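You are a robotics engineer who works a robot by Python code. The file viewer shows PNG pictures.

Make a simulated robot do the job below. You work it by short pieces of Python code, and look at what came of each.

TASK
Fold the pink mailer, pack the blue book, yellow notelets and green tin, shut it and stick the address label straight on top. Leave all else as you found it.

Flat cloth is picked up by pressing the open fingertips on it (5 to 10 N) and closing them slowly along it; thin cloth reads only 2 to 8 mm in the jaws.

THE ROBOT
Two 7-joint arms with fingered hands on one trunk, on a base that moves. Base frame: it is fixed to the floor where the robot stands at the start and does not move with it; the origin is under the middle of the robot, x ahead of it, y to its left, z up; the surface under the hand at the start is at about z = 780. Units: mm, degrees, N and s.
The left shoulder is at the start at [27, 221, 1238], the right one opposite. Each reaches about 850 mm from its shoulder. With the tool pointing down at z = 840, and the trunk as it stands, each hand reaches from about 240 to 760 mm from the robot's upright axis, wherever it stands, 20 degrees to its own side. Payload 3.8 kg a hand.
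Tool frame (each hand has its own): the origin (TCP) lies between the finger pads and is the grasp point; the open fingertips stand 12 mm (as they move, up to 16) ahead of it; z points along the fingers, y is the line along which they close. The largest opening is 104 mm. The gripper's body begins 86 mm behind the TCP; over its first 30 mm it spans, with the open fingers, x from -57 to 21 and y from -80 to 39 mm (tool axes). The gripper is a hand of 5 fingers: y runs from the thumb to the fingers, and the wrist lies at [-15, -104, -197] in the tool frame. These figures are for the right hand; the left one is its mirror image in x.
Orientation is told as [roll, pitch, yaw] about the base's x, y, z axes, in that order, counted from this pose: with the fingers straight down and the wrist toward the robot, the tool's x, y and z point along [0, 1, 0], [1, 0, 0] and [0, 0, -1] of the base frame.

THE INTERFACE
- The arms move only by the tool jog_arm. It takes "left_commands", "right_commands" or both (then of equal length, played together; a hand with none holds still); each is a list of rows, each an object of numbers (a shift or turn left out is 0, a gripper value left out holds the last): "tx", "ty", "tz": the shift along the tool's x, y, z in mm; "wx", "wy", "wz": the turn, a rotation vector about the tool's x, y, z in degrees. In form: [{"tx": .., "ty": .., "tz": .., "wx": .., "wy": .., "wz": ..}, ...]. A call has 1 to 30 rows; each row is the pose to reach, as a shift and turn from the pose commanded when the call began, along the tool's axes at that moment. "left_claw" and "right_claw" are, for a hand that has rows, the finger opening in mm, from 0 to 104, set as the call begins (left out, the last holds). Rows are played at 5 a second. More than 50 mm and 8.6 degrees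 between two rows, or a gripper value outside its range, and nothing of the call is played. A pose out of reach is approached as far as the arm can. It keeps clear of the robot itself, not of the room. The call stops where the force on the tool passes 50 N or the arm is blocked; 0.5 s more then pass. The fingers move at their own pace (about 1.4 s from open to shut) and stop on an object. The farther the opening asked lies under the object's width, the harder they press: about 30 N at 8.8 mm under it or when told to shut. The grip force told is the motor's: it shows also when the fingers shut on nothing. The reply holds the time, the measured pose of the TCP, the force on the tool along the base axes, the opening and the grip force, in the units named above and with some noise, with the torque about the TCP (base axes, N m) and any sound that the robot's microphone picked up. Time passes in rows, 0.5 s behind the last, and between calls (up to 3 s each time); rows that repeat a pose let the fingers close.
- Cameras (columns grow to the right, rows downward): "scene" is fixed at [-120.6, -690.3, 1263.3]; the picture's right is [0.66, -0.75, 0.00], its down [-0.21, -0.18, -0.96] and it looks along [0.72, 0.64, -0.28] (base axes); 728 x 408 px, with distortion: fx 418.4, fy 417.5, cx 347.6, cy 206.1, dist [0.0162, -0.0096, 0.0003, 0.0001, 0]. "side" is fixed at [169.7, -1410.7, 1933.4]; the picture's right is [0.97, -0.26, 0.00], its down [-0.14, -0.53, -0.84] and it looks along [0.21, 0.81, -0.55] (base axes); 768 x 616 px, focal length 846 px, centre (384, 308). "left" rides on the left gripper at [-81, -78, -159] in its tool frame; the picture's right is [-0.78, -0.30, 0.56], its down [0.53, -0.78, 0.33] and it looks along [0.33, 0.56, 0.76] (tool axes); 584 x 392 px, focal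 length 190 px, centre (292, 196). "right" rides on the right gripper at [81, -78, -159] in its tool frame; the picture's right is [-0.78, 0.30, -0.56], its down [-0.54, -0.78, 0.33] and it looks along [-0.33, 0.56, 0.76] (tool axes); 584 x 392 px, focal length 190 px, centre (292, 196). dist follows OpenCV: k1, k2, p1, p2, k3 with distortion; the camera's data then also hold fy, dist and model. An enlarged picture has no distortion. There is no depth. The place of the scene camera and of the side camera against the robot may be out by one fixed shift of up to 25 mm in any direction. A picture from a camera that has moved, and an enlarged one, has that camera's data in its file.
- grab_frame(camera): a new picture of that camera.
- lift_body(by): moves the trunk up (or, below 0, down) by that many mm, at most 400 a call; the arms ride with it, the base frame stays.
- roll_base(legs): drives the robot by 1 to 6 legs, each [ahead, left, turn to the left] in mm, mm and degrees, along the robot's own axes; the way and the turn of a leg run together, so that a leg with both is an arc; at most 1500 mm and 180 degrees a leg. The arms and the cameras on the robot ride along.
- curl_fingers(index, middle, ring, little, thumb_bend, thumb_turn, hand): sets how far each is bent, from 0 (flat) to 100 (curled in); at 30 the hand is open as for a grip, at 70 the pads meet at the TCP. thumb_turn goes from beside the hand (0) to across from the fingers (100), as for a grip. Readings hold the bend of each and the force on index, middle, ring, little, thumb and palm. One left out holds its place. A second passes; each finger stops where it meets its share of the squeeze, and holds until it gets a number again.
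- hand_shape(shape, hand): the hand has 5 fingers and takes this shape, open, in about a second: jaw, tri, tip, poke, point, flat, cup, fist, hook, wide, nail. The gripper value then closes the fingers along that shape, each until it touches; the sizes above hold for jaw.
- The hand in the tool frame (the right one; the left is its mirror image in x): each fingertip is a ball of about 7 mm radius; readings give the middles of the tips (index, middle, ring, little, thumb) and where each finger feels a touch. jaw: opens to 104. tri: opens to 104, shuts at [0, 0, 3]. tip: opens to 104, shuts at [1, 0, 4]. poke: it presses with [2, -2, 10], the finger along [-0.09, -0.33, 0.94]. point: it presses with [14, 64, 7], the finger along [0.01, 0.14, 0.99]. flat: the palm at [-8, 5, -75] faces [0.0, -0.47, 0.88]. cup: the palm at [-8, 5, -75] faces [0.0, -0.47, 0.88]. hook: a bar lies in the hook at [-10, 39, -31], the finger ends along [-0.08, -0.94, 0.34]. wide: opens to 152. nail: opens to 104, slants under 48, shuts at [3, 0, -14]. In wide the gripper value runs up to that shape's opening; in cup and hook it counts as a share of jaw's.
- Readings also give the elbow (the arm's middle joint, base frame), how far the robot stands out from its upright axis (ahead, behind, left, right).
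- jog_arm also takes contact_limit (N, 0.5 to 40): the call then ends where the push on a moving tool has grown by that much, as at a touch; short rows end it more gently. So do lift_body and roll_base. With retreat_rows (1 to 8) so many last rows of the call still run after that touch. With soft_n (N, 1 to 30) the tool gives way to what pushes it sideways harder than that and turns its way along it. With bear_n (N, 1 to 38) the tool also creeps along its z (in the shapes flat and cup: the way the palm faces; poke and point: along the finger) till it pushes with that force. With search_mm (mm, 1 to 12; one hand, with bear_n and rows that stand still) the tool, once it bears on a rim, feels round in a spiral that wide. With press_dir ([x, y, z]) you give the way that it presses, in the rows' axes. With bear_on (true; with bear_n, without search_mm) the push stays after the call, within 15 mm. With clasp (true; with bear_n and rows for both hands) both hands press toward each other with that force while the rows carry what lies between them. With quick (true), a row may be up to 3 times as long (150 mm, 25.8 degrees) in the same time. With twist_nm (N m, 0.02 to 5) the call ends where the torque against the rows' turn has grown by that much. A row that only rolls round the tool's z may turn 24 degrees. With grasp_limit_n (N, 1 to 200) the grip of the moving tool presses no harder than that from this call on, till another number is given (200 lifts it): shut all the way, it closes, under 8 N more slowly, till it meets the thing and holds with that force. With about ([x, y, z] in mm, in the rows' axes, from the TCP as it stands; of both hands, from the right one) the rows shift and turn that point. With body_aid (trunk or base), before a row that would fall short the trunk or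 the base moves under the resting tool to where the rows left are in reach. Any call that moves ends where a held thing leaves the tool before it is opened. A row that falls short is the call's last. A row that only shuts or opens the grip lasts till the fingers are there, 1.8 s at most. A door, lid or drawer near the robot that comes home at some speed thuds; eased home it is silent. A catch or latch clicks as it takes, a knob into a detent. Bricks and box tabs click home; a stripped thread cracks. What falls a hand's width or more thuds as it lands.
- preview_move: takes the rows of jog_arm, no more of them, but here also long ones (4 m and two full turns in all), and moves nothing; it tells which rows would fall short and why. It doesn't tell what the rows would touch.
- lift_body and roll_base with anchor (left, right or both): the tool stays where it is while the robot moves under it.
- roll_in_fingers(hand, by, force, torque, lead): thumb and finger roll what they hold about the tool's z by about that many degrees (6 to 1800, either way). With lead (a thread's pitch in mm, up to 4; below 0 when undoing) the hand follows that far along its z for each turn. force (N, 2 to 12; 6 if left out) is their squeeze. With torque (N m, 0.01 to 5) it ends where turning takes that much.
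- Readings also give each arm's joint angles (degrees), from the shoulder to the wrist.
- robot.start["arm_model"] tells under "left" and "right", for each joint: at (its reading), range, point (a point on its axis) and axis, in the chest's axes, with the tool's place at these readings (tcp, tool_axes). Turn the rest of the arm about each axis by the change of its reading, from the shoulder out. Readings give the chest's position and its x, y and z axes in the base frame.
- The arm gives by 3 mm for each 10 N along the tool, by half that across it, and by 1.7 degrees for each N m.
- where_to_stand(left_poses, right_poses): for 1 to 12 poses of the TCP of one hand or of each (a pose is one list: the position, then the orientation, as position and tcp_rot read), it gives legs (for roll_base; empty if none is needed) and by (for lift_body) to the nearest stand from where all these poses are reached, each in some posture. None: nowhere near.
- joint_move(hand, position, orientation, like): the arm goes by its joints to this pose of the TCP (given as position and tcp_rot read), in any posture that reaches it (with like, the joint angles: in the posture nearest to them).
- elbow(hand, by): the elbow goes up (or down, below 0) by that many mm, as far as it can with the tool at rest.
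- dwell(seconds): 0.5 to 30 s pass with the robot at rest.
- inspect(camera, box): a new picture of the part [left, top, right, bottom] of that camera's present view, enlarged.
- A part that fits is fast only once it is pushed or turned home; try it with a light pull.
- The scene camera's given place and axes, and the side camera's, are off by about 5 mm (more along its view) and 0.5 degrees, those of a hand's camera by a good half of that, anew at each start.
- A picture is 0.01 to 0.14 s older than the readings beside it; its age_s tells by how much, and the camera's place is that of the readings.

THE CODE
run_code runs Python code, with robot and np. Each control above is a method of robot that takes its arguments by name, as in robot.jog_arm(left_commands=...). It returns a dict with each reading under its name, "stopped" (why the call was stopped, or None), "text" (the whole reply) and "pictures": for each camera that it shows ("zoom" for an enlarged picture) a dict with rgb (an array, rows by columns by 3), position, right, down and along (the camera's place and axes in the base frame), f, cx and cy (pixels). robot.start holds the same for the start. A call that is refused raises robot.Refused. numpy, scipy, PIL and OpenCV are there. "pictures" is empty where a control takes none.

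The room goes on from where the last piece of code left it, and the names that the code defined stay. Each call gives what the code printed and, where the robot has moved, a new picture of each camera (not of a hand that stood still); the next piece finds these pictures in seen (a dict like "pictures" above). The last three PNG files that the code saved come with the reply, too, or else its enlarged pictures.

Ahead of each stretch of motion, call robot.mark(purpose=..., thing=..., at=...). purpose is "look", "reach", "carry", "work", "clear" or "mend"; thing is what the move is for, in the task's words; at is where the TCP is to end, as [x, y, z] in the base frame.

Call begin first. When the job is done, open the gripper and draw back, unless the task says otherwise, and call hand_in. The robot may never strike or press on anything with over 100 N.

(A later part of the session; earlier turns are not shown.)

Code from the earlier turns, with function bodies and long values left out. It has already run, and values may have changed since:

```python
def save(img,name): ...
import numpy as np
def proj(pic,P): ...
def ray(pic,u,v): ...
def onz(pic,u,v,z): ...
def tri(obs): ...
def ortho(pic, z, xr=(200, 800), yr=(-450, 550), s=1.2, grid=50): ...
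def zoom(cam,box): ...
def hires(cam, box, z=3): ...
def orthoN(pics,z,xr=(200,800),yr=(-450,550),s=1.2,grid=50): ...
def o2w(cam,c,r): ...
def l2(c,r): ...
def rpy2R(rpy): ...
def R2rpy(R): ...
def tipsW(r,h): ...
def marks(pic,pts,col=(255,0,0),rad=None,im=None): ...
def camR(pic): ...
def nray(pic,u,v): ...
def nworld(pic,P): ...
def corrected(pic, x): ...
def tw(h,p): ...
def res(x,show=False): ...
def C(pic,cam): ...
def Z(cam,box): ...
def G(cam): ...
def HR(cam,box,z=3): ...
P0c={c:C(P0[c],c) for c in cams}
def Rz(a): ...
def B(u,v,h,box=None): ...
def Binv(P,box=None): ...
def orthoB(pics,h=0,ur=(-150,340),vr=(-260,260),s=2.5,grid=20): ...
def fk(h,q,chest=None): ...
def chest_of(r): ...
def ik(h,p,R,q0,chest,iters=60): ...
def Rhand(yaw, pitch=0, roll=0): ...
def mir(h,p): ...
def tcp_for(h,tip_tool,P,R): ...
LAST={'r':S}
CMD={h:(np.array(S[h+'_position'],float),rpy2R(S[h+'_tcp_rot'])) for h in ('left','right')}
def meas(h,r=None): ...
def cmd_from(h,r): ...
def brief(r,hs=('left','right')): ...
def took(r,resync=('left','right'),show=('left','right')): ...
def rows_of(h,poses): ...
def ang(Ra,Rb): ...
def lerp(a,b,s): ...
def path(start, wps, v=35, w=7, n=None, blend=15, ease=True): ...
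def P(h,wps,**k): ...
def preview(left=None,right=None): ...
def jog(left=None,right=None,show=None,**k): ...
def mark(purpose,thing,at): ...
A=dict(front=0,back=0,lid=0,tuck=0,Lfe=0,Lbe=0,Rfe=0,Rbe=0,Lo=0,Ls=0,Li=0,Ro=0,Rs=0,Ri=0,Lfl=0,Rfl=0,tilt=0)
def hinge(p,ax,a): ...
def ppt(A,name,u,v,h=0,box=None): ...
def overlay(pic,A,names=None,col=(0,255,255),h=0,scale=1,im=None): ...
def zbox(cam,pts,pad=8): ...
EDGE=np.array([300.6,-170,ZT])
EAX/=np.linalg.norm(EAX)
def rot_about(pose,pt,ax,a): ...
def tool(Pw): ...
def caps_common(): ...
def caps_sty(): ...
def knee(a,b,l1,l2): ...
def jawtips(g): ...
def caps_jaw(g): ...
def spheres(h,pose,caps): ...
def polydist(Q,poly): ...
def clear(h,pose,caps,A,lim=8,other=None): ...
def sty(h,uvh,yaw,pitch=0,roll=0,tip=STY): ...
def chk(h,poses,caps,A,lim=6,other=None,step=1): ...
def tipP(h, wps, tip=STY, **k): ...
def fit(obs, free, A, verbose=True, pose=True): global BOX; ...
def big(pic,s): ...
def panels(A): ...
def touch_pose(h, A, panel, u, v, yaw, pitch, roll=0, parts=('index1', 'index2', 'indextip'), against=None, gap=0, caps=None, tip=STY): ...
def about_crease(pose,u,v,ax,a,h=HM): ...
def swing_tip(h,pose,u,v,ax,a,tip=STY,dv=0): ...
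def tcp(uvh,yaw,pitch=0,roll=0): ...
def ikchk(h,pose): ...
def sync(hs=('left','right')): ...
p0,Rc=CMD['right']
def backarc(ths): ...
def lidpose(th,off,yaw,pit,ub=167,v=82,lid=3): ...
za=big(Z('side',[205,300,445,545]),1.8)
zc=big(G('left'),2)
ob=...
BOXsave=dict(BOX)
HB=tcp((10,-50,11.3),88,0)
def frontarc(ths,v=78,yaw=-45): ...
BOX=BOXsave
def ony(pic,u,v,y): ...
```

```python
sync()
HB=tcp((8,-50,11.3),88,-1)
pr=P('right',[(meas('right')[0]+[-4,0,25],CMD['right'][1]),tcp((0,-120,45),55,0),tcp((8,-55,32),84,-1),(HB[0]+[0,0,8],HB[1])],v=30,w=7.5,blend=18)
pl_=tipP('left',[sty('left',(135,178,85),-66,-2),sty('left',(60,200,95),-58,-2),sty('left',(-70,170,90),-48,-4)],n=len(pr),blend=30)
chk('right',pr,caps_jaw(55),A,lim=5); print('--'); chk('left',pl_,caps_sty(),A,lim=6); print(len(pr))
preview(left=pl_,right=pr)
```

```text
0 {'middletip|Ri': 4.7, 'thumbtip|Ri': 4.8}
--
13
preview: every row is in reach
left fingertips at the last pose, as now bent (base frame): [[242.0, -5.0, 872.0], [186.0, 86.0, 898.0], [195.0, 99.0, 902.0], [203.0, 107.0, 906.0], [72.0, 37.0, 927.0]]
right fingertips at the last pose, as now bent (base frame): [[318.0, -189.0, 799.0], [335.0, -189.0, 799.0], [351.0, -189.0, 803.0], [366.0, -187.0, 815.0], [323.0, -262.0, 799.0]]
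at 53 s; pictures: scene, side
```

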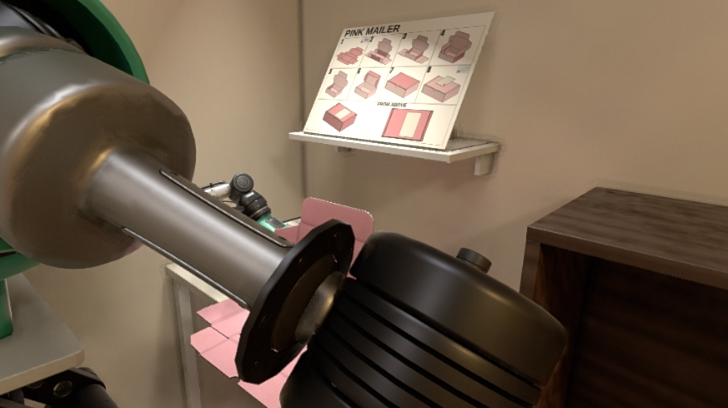

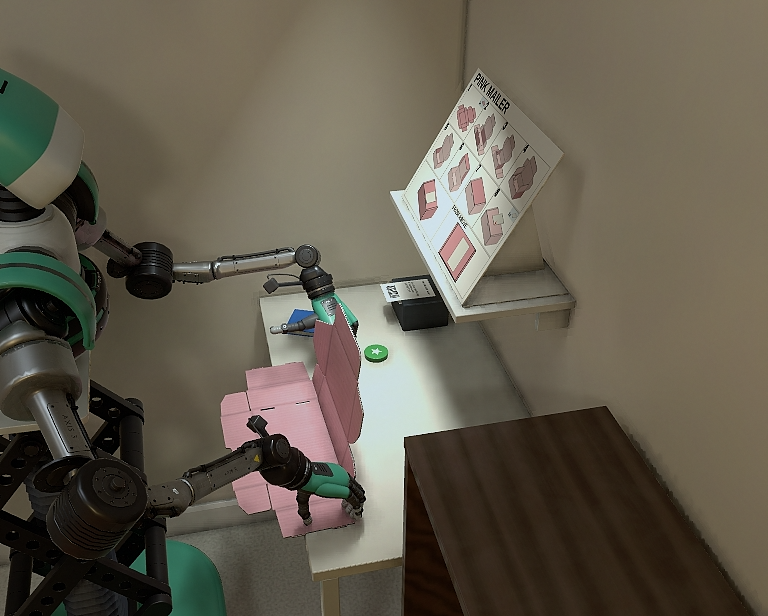

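```python
mark('reach','pink mailer base',HB[0])
r=jog(left=pl_,right=pr,right_claw=52)
r=took(robot.curl_fingers(hand='left',thumb_bend=100,thumb_turn=10),resync=(),show=())
sync(('right',))
dn=(HB[0]+[0,0,-1],HB[1])
r=jog(right=P('right',[dn],n=3,ease=False)+[dn],bear_n=8)
sync(('right',)); p0,Rc=CMD['right']
end=(p0+[24,0,0],Rz(-3)@Rc)
mark('work','pink mailer',end[0])
r=jog(right=path((p0,Rc),[end],n=5),bear_n=9)
sync(('right',)); p0,Rc=CMD['right']
r=jog(right=[(p0+[0,0,-3],Rc)]+[(p0+[0,0,-6],Rc)]*3,bear_n=22,bear_on=True,show=('left','right'))
print(r['left_fingertips'],r['left_bend'])
BOX=dict(c=np.array([335,-175.]),yaw=-1.5)
za=big(Z('side',[205,300,445,545]),1.8); save(overlay(za,A),'a.png')
zc=big(G('left'),2); save(overlay(zc,A),'c.png')
```

```text
t 54.2 stopped: stopped in row 3 (right hand): the held thing left the tool; the commanded pose is now the measured one
  left p [427.0, 25.7, 826.4] uvh [115.4 199.1  42.8] rot [-0.1, -1.9, -68.4] F [-0.2, -0.5, 0.4] gap 169.1 grip 0.1 ff [0.0, 0.1, 0.1, 0.0, 0.0, 0.0] q [30, 20, -16, 77, 59, -78, -60]
  right p [333.7, -385.4, 808.5] uvh [  15.2 -210.4   24.9] rot [-0.1, 0.1, 14.1] F [-0.3, -1.0, 0.5] gap 50.6 grip 0.1 ff [0.0, 0.0, 0.0, 0.0, 0.0, 0.1] q [38, 70, -70, 114, 30, -40, 51]
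  | left joints allow a turn about the tool's z of: [70.0, -130.0]
  | right joints allow a turn about the tool's z of: [140.0, -20.0]
  | stopped in row 3 (right hand): the held thing left the tool; the commanded pose is now the measured one
Traceback (most recent call last):
  File "code54", line 7, in <module>
    r=jog(right=P('right',[dn],n=3,ease=False)+[dn],bear_n=8)
  File "code13", line 68, in jog
    r=robot.jog_arm(**a,**k); LAST['r']=r
Refused: row 1 steps farther than a row can; nothing moved
at 56 s; pictures: scene, right, left, side
```

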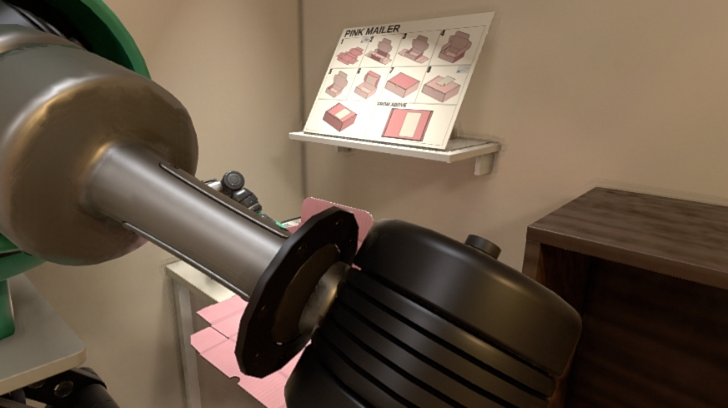

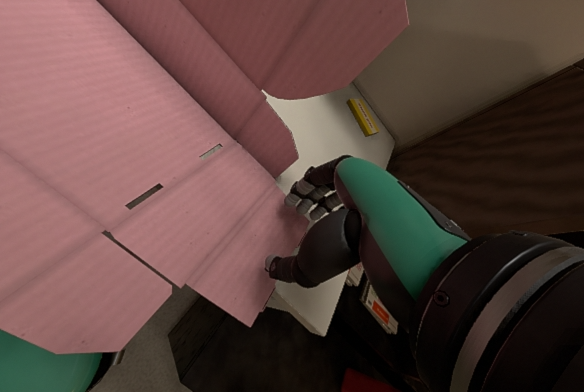

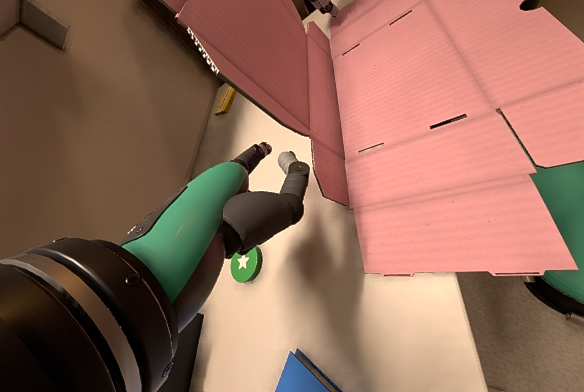

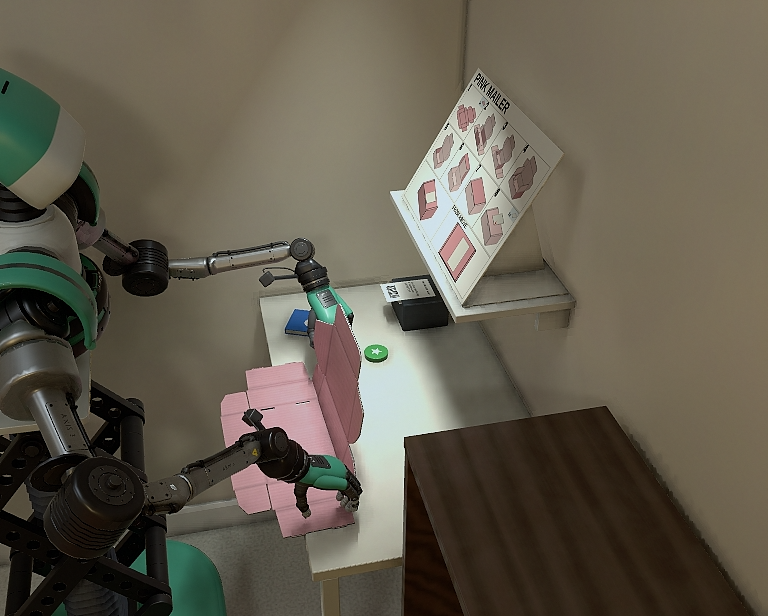

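```python
_jog=jog
def jog(left=None,right=None,show=None,may_stop=False,**k):
    r=_jog(left=left,right=right,show=show,**k)
    if r['stopped'] and not may_stop and 'contact_limit' not in k: raise RuntimeError('stopped early')
    return r
r=LAST['r']; print(r['left_fingertips'],r['left_bend'])
save(big(Z('left',[200,120,340,270]),1.5)['rgb'],'a.png')
```

```text
[[-11.0, 95.8, -25.4], [9.8, -7.7, -57.9], [25.2, -10.2, -63.1], [37.0, -9.5, -67.5], [-36.8, 39.4, -45.0]] [0.0, 100.0, 100.0, 100.0, 100.0, 52.0]
at 56 s; pictures: a.png
```

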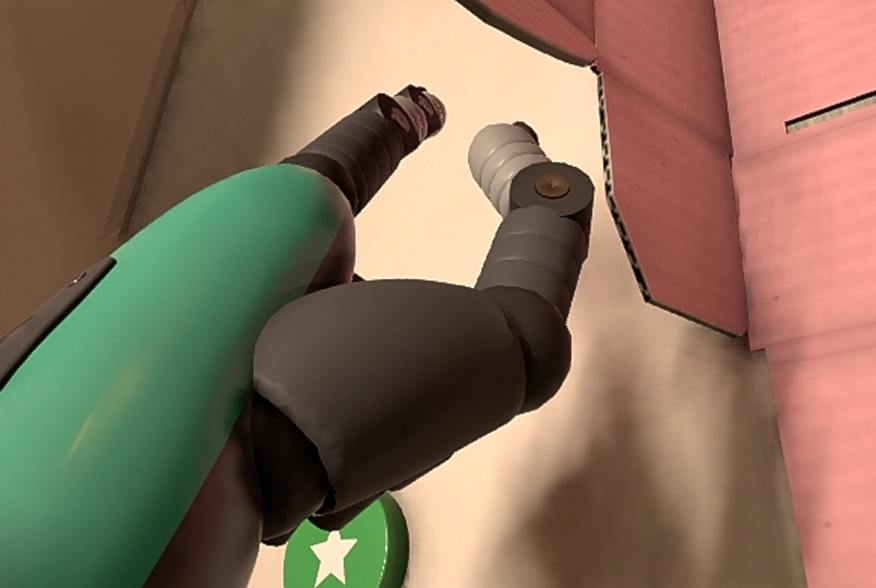

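```python
TH_STY=[np.array([37,39,-45.])]
_cs=caps_sty
def caps_sty():
    t=TH_STY[0]; b=np.array([20,-30,-95.]); m=np.array([t[0]+10,-14,t[2]-24]); ip=t+[11,-20,-4]
    return [c for c in _cs() if c[0]!='thumb']+[('thumb',b,b+(m-b)*0.7,16),('thumb',m,ip,10),('thumb',ip,t,9)]
sync()
pr=P('right',[tcp((0,-120,42),55,0),tcp((8,-55,32),84,-1),(HB[0]+[0,0,8],HB[1])],v=30,w=7.5,blend=18)
pl_=tipP('left',[sty('left',(135,182,85),-66,-2),sty('left',(60,200,95),-58,-2),sty('left',(-70,170,90),-48,-4)],n=len(pr),blend=30)
chk('right',pr,caps_jaw(52),A,lim=5); print('--'); chk('left',pl_,caps_sty(),A,lim=6); print(len(pr))
mark('reach','pink mailer base',HB[0])
r=jog(left=pl_,right=pr)
print(r['left_fingertips'],r['left_bend'])
sync(('right',))
dn=(HB[0]+[0,0,-1],HB[1])
r=jog(right=P('right',[dn],n=3,ease=False)+[dn],bear_n=8)
sync(('right',)); p0,Rc=CMD['right']
end=(p0+[24,0,0],Rz(-3)@Rc)
mark('work','pink mailer',end[0])
r=jog(right=path((p0,Rc),[end],n=5),bear_n=9)
sync(('right',)); p0,Rc=CMD['right']
r=jog(right=[(p0+[0,0,-3],Rc)]+[(p0+[0,0,-6],Rc)]*3,bear_n=22,bear_on=True,show=('left','right'))
print(r['left_fingertips'],r['left_bend'])
BOX=dict(c=np.array([335,-175.]),yaw=-1.5)
za=big(Z('side',[205,300,445,545]),1.8); save(overlay(za,A),'a.png')
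zc=big(G('left'),2); save(overlay(zc,A),'c.png')
```

```text
--
12
t 59.1 stopped: None
  left p [186.2, 71.4, 839.5] uvh [-124.6  248.8   55.9] rot [0.1, -4.0, -47.1] F [-0.2, 0.7, 0.1] gap 47.6 grip 0.0 ff [0.1, 0.0, 0.0, 0.0, 0.1, 0.0] q [-33, 24, 11, 135, 53, -66, -42]
  right p [324.0, -224.6, 803.5] uvh [  8.2 -49.4  19.9] rot [0.0, -0.8, 88.6] F [0.1, 0.2, -0.2] gap 51.6 grip 0.1 ff [0.0, 0.0, 0.0, 0.0, 0.0, 0.0] q [56, 46, -80, 92, 95, -48, -56]
  | left joints allow a turn about the tool's z of: [230.0, -50.0]
  | right joints allow a turn about the tool's z of: [170.0, -140.0]
[[-11.0, 95.8, -25.4], [9.8, -7.7, -57.9], [25.2, -10.2, -63.1], [37.0, -9.5, -67.5], [-25.1, 36.1, -36.1]] [0.0, 100.0, 100.0, 100.0, 100.0, 81.0]
t 60.4 stopped: None
  right p [323.6, -224.0, 794.6] uvh [  7.8 -48.8  11. ] rot [0.0, -0.5, 88.9] F [-0.8, 0.6, 11.5] gap 52.6 grip 0.1 ff [0.0, 0.0, 0.1, 0.0, 11.0, 0.0] q [55, 45, -80, 91, 95, -48, -57]
  | right joints allow a turn about the tool's z of: [160.0, -140.0]
t 61.9 stopped: None
  right p [347.2, -224.7, 794.6] uvh [ 31.4 -49.9  11. ] rot [0.1, -0.4, 85.7] F [-1.9, -0.1, 7.9] gap 51.3 grip 0.0 ff [0.0, 0.0, 0.0, 0.1, 8.5, 0.0] q [56, 42, -80, 86, 95, -48, -56]
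  | right joints allow a turn about the tool's z of: [180.0, -130.0]
t 63.0 stopped: None
  left p [185.1, 72.3, 839.8] uvh [-125.7  249.8   56.2] rot [0.1, -4.0, -47.2] F [0.1, 0.6, -0.1] gap 47.6 grip 0.1 ff [0.0, 0.0, 0.0, 0.0, 0.0, 0.1] q [-33, 24, 11, 135, 53, -66, -42]
  right p [346.9, -222.6, 794.3] uvh [ 31.2 -47.8  10.7] rot [-0.1, 0.0, 85.7] F [-4.4, 1.2, 22.0] gap 52.2 grip 0.0 ff [1.7, 1.6, 0.0, 0.1, 18.2, 0.0] q [56, 42, -80, 86, 94, -48, -56]
  | right joints allow a turn about the tool's z of: [170.0, -130.0]
[[-11.0, 95.8, -25.4], [9.8, -7.7, -57.9], [25.2, -10.2, -63.1], [37.0, -9.5, -67.5], [-25.1, 36.1, -36.1]] [0.0, 100.0, 100.0, 100.0, 100.0, 81.0]
at 63 s; pictures: scene, right, left, side, a.png, c.png
```

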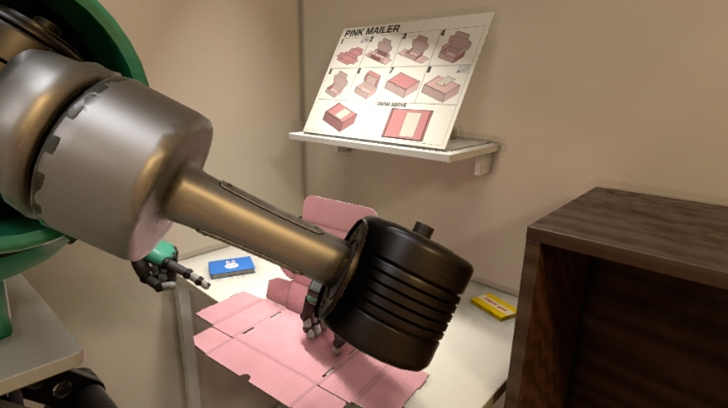

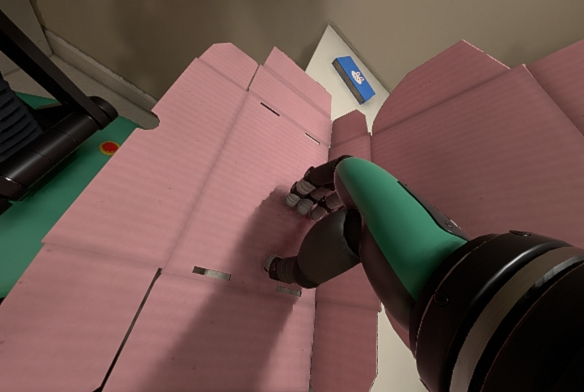

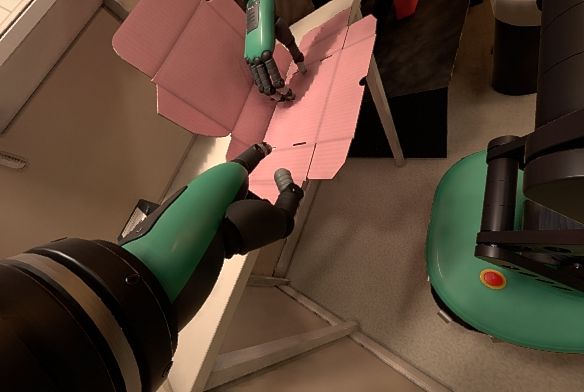

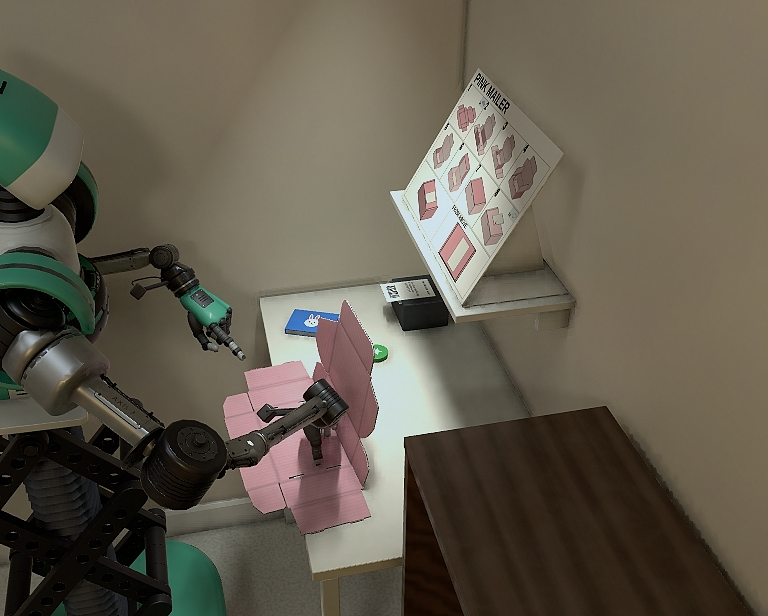

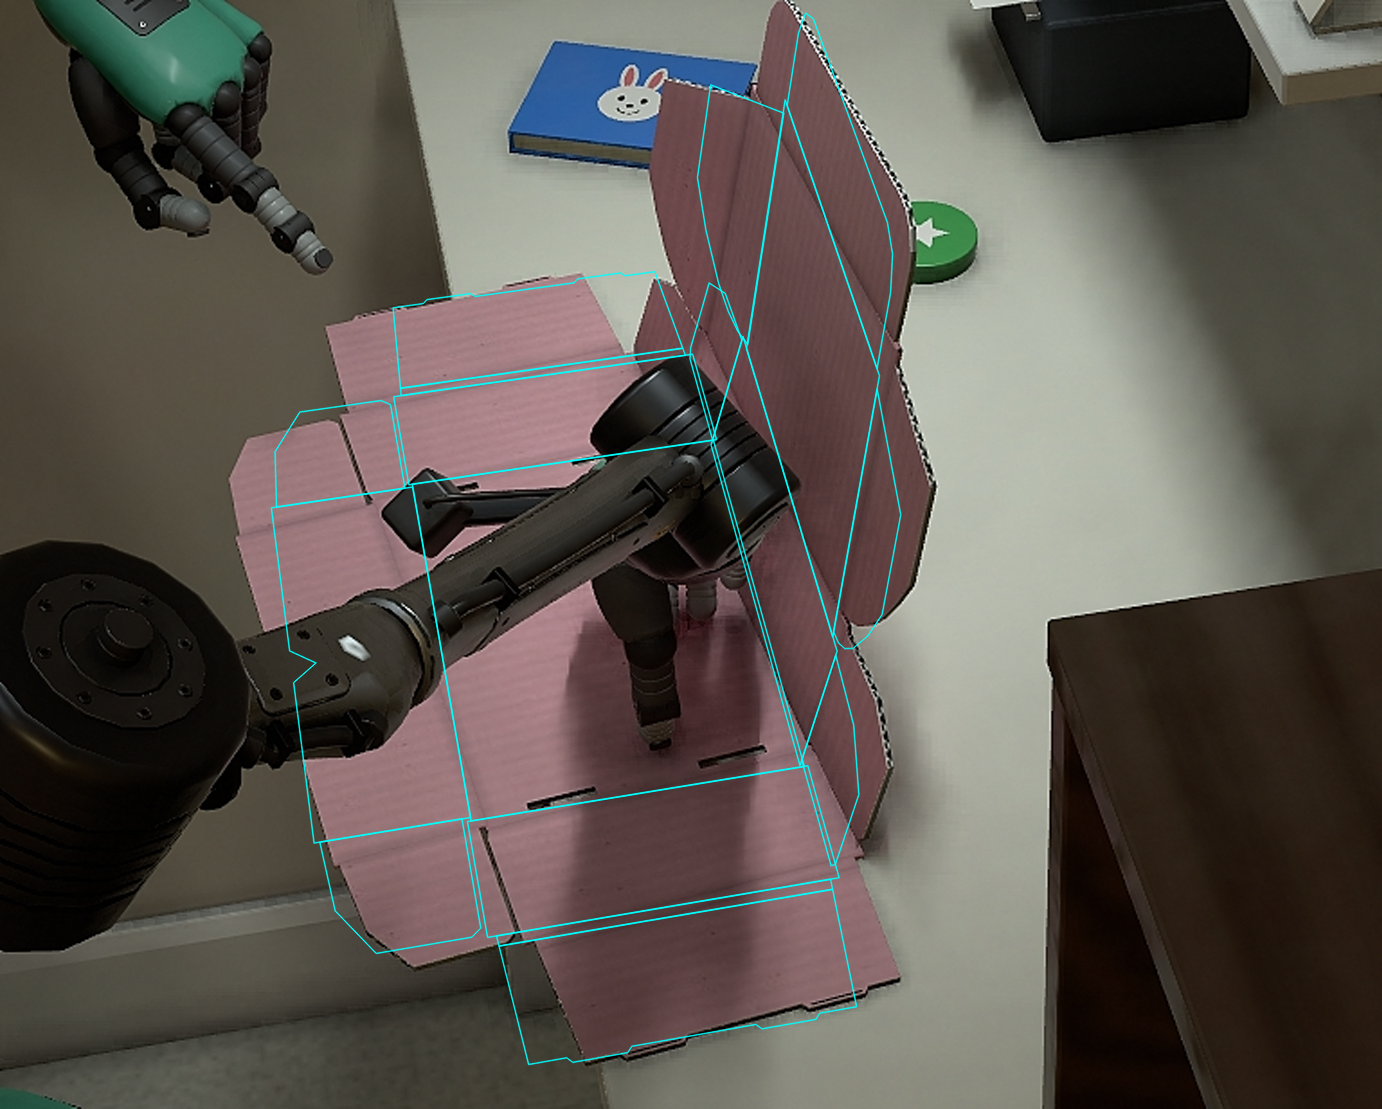

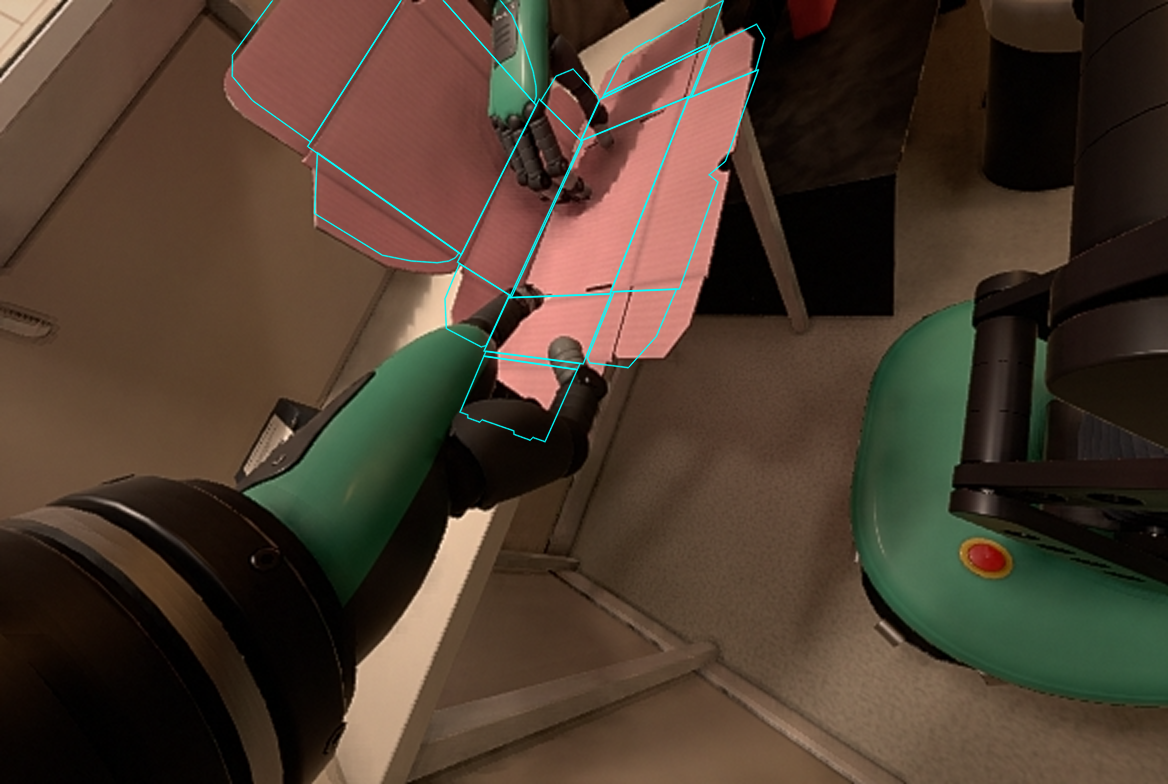

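```python
TH_STY[0]=np.array([25,36,-36.])
sync(('right',)); p0,Rc=CMD['right']
Rn=Rhand(R2rpy(Rc)[2],R2rpy(Rc)[1]+2.6,R2rpy(Rc)[0])
r=jog(right=[lerp((p0,Rc),(p0,Rn),s) for s in (0.5,1,1)],bear_n=24,bear_on=True)
za=big(Z('side',[205,300,445,545]),1.8); save(za['rgb'],'a.png')
zb=big(G('right'),2); save(zb['rgb'],'b.png')
```

```text
t 64.1 stopped: None
  right p [348.4, -220.1, 795.0] uvh [ 14.6 -44.7  11.4] rot [-0.3, 0.1, 86.2] F [-1.4, -0.5, 23.4] gap 51.2 grip 0.1 ff [14.0, 6.1, 0.1, 0.0, 3.3, 0.1] q [56, 41, -79, 86, 94, -48, -56]
  | right joints allow a turn about the tool's z of: [180.0, -130.0]
at 64 s; pictures: scene, side, a.png, b.png
```

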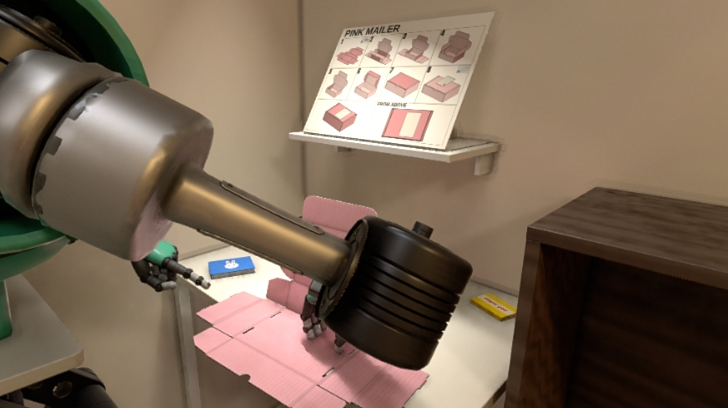

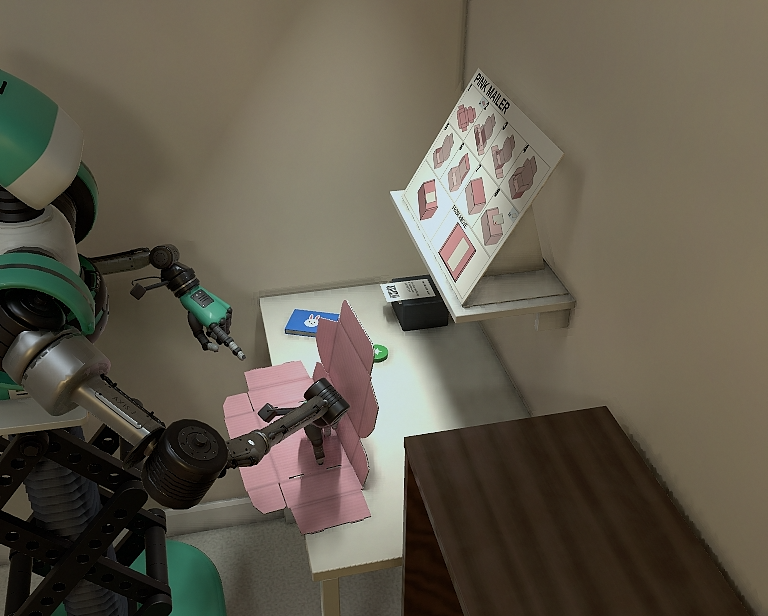

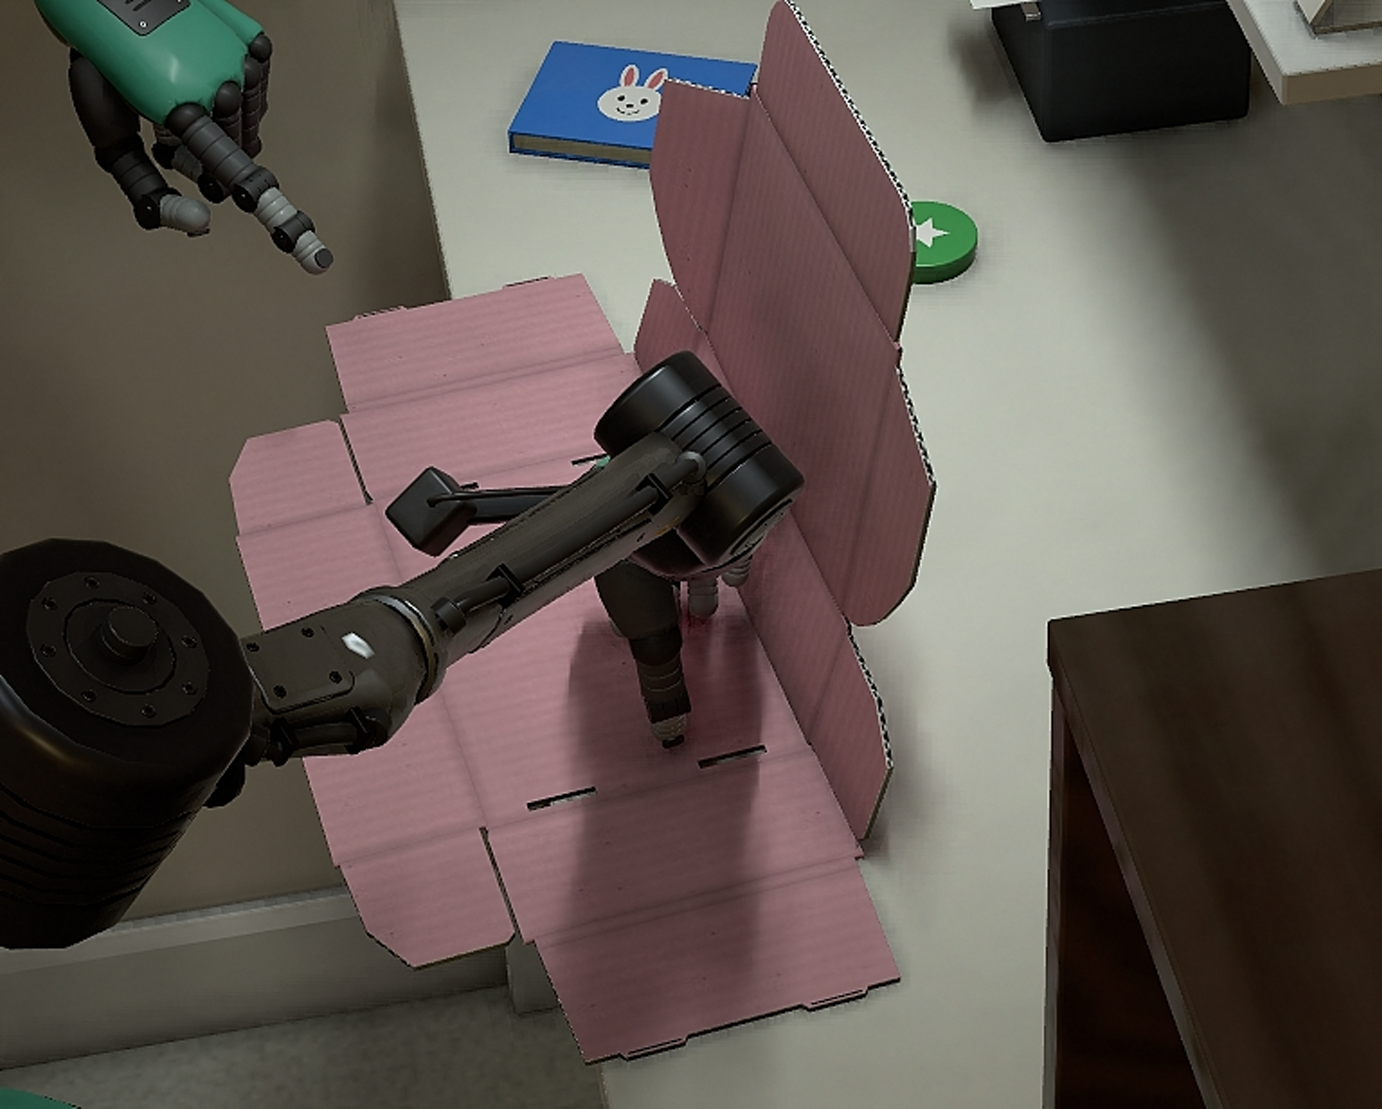

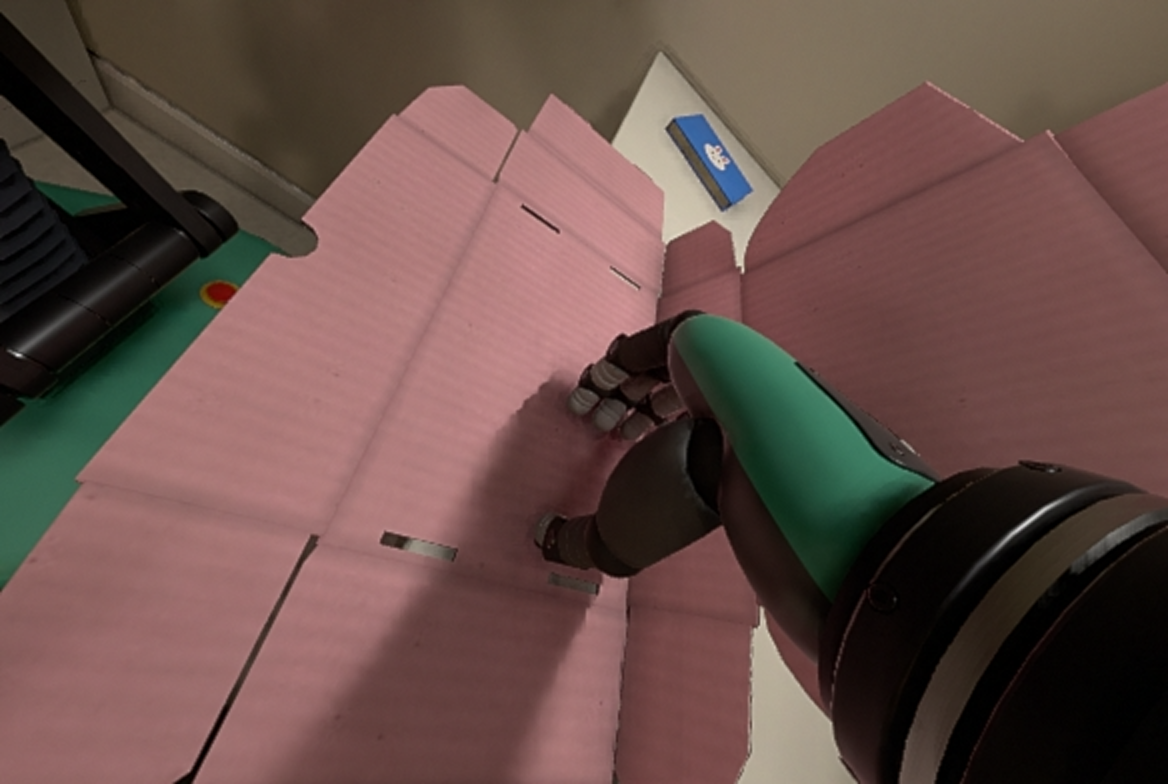

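```python
ob=[(za,326,326,'Li',-63.5,238.8,0),(za,582,274,'Li',63.5,238.8,0),(za,586,1060,'Ri',-63.5,-238.8,0),(za,900,977,'Ri',63.5,-238.8,0),(za,237,539,'front',-132.3,105.3,0),(za,335,865,'front',-132.3,-105.3,0),
(za,894,345,'lid',266,-96.5,0),(za,664,80,'Lfl',241,150.5,0),(za,650,173,'Lfl',191,150.5,0),(za,930,487,'Rfl',241,-150.5,0),(za,655,280,'Lbe',114,169.5,0),
(zb,552,94,'Li',-63.5,238.8,0),(zb,78,481,'front',-132.3,-105.3,0),(zb,1048,132,'lid',266,96.5,0),(zb,925,84,'Lfl',241,150.5,0),(zb,713,221,'Lbe',114,169.5,0)]
fit(ob,['back','lid','Lfl'],A)
print('edge u',[Binv(EDGE+EAX*s)[:2].round(1) for s in (-220,0,105,220)])
print(Binv(tipsW(LAST['r'],'right')).round(1))
HOLD=('right',meas('right'),caps_jaw(52))
print({k:v for k,v in clear('right',meas('right'),caps_jaw(52),dict(A,front=152),lim=15).items() if k[1] not in('base','table')})
sync(('left',))
ths=[0,8,20,34,50,66,82,98,114,128,140,149,154]
arc=frontarc(ths,v=75,yaw=-42)
pre=tipP('left',[sty('left',(-152,112,10),-44,-8),sty('left',(-140,92,-22),-42,-8),(arc[0][0]+[0,0,-5],arc[0][1])],v=30,blend=15)
chk('left',pre,caps_sty(),A,lim=4,other=HOLD); print('--')
chk('left',arc,caps_sty(),[dict(A,front=t) for t in ths],lim=3,other=HOLD)
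for a in (pre[-4],pre[-1]):
    N,Pt,Rr=spheres('left',a,caps_sty()); print({n:Pt[N==n][0].round(0).tolist() for n in ('cam','thumb','wrist')})
preview(left=pre+arc)
```

```text
c [ 329.1 -173.7] yaw 5.07 {'back': np.float64(72.2), 'lid': np.float64(7.9), 'Lfl': np.float64(23.7)} err [0.3 1.2 1.2 1.5 2.3 0.7 2.6 0.4 0.1 0.3 0.7 0.4 1.6 0.6 0.9 1.1]
edge u [array([ -53.9, -212.3]), array([-28.1,   6.2]), array([-15.8, 110.5]), array([ -2.3, 224.7])]
[[ 13.3 -15.3   6.4]
 [ 30.7 -17.9   6.9]
 [ 46.7 -17.9  10.6]
 [ 62.2 -18.6  23.7]
 [ 12.9 -83.2   8.6]]
{('littletip', 'back'): 6.6, ('little2', 'back'): 8.1, ('thumb1', 'front'): 10.4, ('little1', 'back'): 13.2, ('little1', 'lid'): 13.4, ('little2', 'lid'): 14.4}
7 {'index2|front': 3.6}
--
0 {'index2|front': -0.3}
1 {'index2|front': -0.1}
2 {'index2|front': -0.4}
3 {'index2|front': -0.2, 'indextip|front': 2.0}
4 {'indextip|front': 0.0, 'index2|front': 0.5}
5 {'indextip|front': -0.0, 'index2|front': 2.7}
6 {'indextip|front': -0.0}
7 {'indextip|front': -0.0}
8 {'indextip|front': 0.0}
9 {'indextip|front': -0.0}
10 {'indextip|front': -0.0}
11 {'indextip|front': -0.0}
12 {'indextip|front': 0.0}
{'cam': [-30.0, -7.0, 908.0], 'thumb': [61.0, 1.0, 840.0], 'wrist': [53.0, 53.0, 883.0]}
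{'cam': [0.0, -46.0, 874.0], 'thumb': [90.0, -34.0, 807.0], 'wrist': [80.0, 17.0, 850.0]}
preview: every row is in reach
left fingertips at the last pose, as now bent (base frame): [[295.0, -99.0, 811.0], [234.0, -27.0, 868.0], [242.0, -14.0, 874.0], [250.0, -5.0, 878.0], [243.0, -76.0, 836.0]]
at 64 s; pictures: scene, side
```

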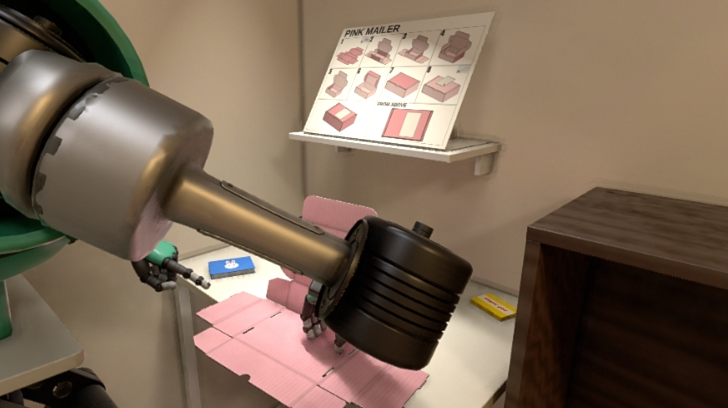

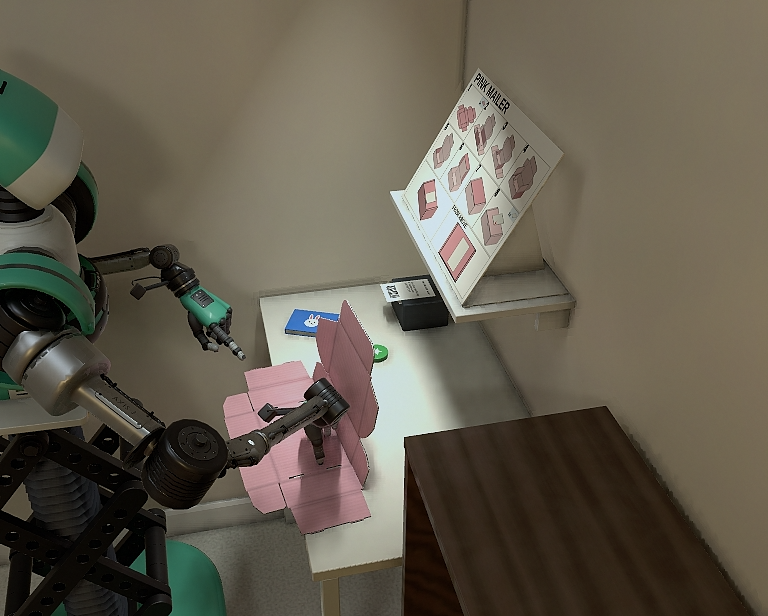

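```python
def frontarc(ths,v=76,r=48):
    out=[]
    for th in ths:
        s=min(1,th/150); Ai=dict(A,front=th)
        out.append(touch_pose('left',Ai,'front',-69-r,v,-52+16*min(1,th/90),-8+24*s**1.5,gap=0))
    return out
ths=[0,8,20,34,50,66,82,98,114,128,140,149,155]
arc=frontarc(ths)
pre=tipP('left',[sty('left',(-148,122,12),-53,-8),sty('left',(-136,98,-24),-52,-8),(arc[0][0]+[0,0,-5],arc[0][1])],v=30,blend=15)
chk('left',pre,caps_sty(),A,lim=3,other=HOLD); print('--')
chk('left',arc[:4],caps_sty(),[dict(A,front=t) for t in ths],lim=3,other=HOLD)
for a in (pre[-4],pre[-1]):
    N,Pt,Rr=spheres('left',a,caps_sty()); print({n:Pt[N==n][0].round(0).tolist() for n in ('cam','thumb','wrist')})
pv=preview(left=pre+arc)
assert 'every row is in reach' in pv['text']
mark('reach','pink mailer front wall',pre[-1][0])
r=jog(left=pre)
sync(('left',))
mark('work','pink mailer front wall',arc[-1][0])
r=jog(left=arc,show=('left','right')); print(Binv(tipsW(r,'left'))[0].round(1))
A['front']=150
za=big(Z('side',[205,300,445,545]),1.8); save(overlay(za,A),'a.png')
zb=big(G('right'),2); save(overlay(zb,A),'b.png')
```

```text
--
0 {'index1|front': -0.1, 'index2|front': 0.9, 'index1|Lfe': 1.6, 'index2|Lfe': 2.6}
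1 {'index2|front': -0.4, 'index1|front': 0.6, 'index2|Lfe': 2.5, 'index1|Lfe': 2.9}
2 {'index2|front': -0.3}
3 {'index2|front': -0.2, 'indextip|front': 3.0}
{'cam': [-12.0, 28.0, 902.0], 'thumb': [78.0, 22.0, 834.0], 'wrist': [78.0, 74.0, 877.0]}
{'cam': [17.0, -10.0, 866.0], 'thumb': [108.0, -15.0, 799.0], 'wrist': [107.0, 37.0, 842.0]}
preview: every row is in reach
left fingertips at the last pose, as now bent (base frame): [[293.0, -99.0, 809.0], [226.0, -34.0, 869.0], [233.0, -21.0, 875.0], [240.0, -11.0, 879.0], [239.0, -82.0, 836.0]]
t 66.8 stopped: None
  left p [151.4, -32.3, 711.0] uvh [-164.5  156.5  -72.6] rot [0.1, -7.9, -47.0] F [0.1, -0.5, 0.2] gap 47.6 grip 0.0 ff [0.0, 0.1, 0.0, 0.0, 0.0, 0.0] q [-35, 13, -8, 116, 40, -42, -53]
  | left joints allow a turn about the tool's z of: [90.0, -30.0]
t 69.9 stopped: None
  left p [212.0, -41.8, 816.0] uvh [-105.   141.7   32.4] rot [-0.1, 13.8, -32.2] F [-6.7, -4.8, 10.8] gap 48.5 grip 7.2 ff [14.4, 0.2, 0.0, 0.1, 0.0, 0.0] q [-9, 14, -22, 126, 11, -86, -5]
  right p [350.9, -220.9, 794.8] uvh [ 17.5 -49.   11.2] rot [-0.8, -0.2, 85.3] F [4.7, 1.5, 23.1] gap 53.4 grip 0.0 ff [14.4, 6.0, 0.0, 0.1, 3.5, 0.0] q [56, 41, -79, 85, 94, -47, -56]
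  | left joints allow a turn about the tool's z of: [210.0, -40.0]
[-30.7  71.3  34.3]
at 70 s; pictures: scene, right, left, side, a.png, b.png
```

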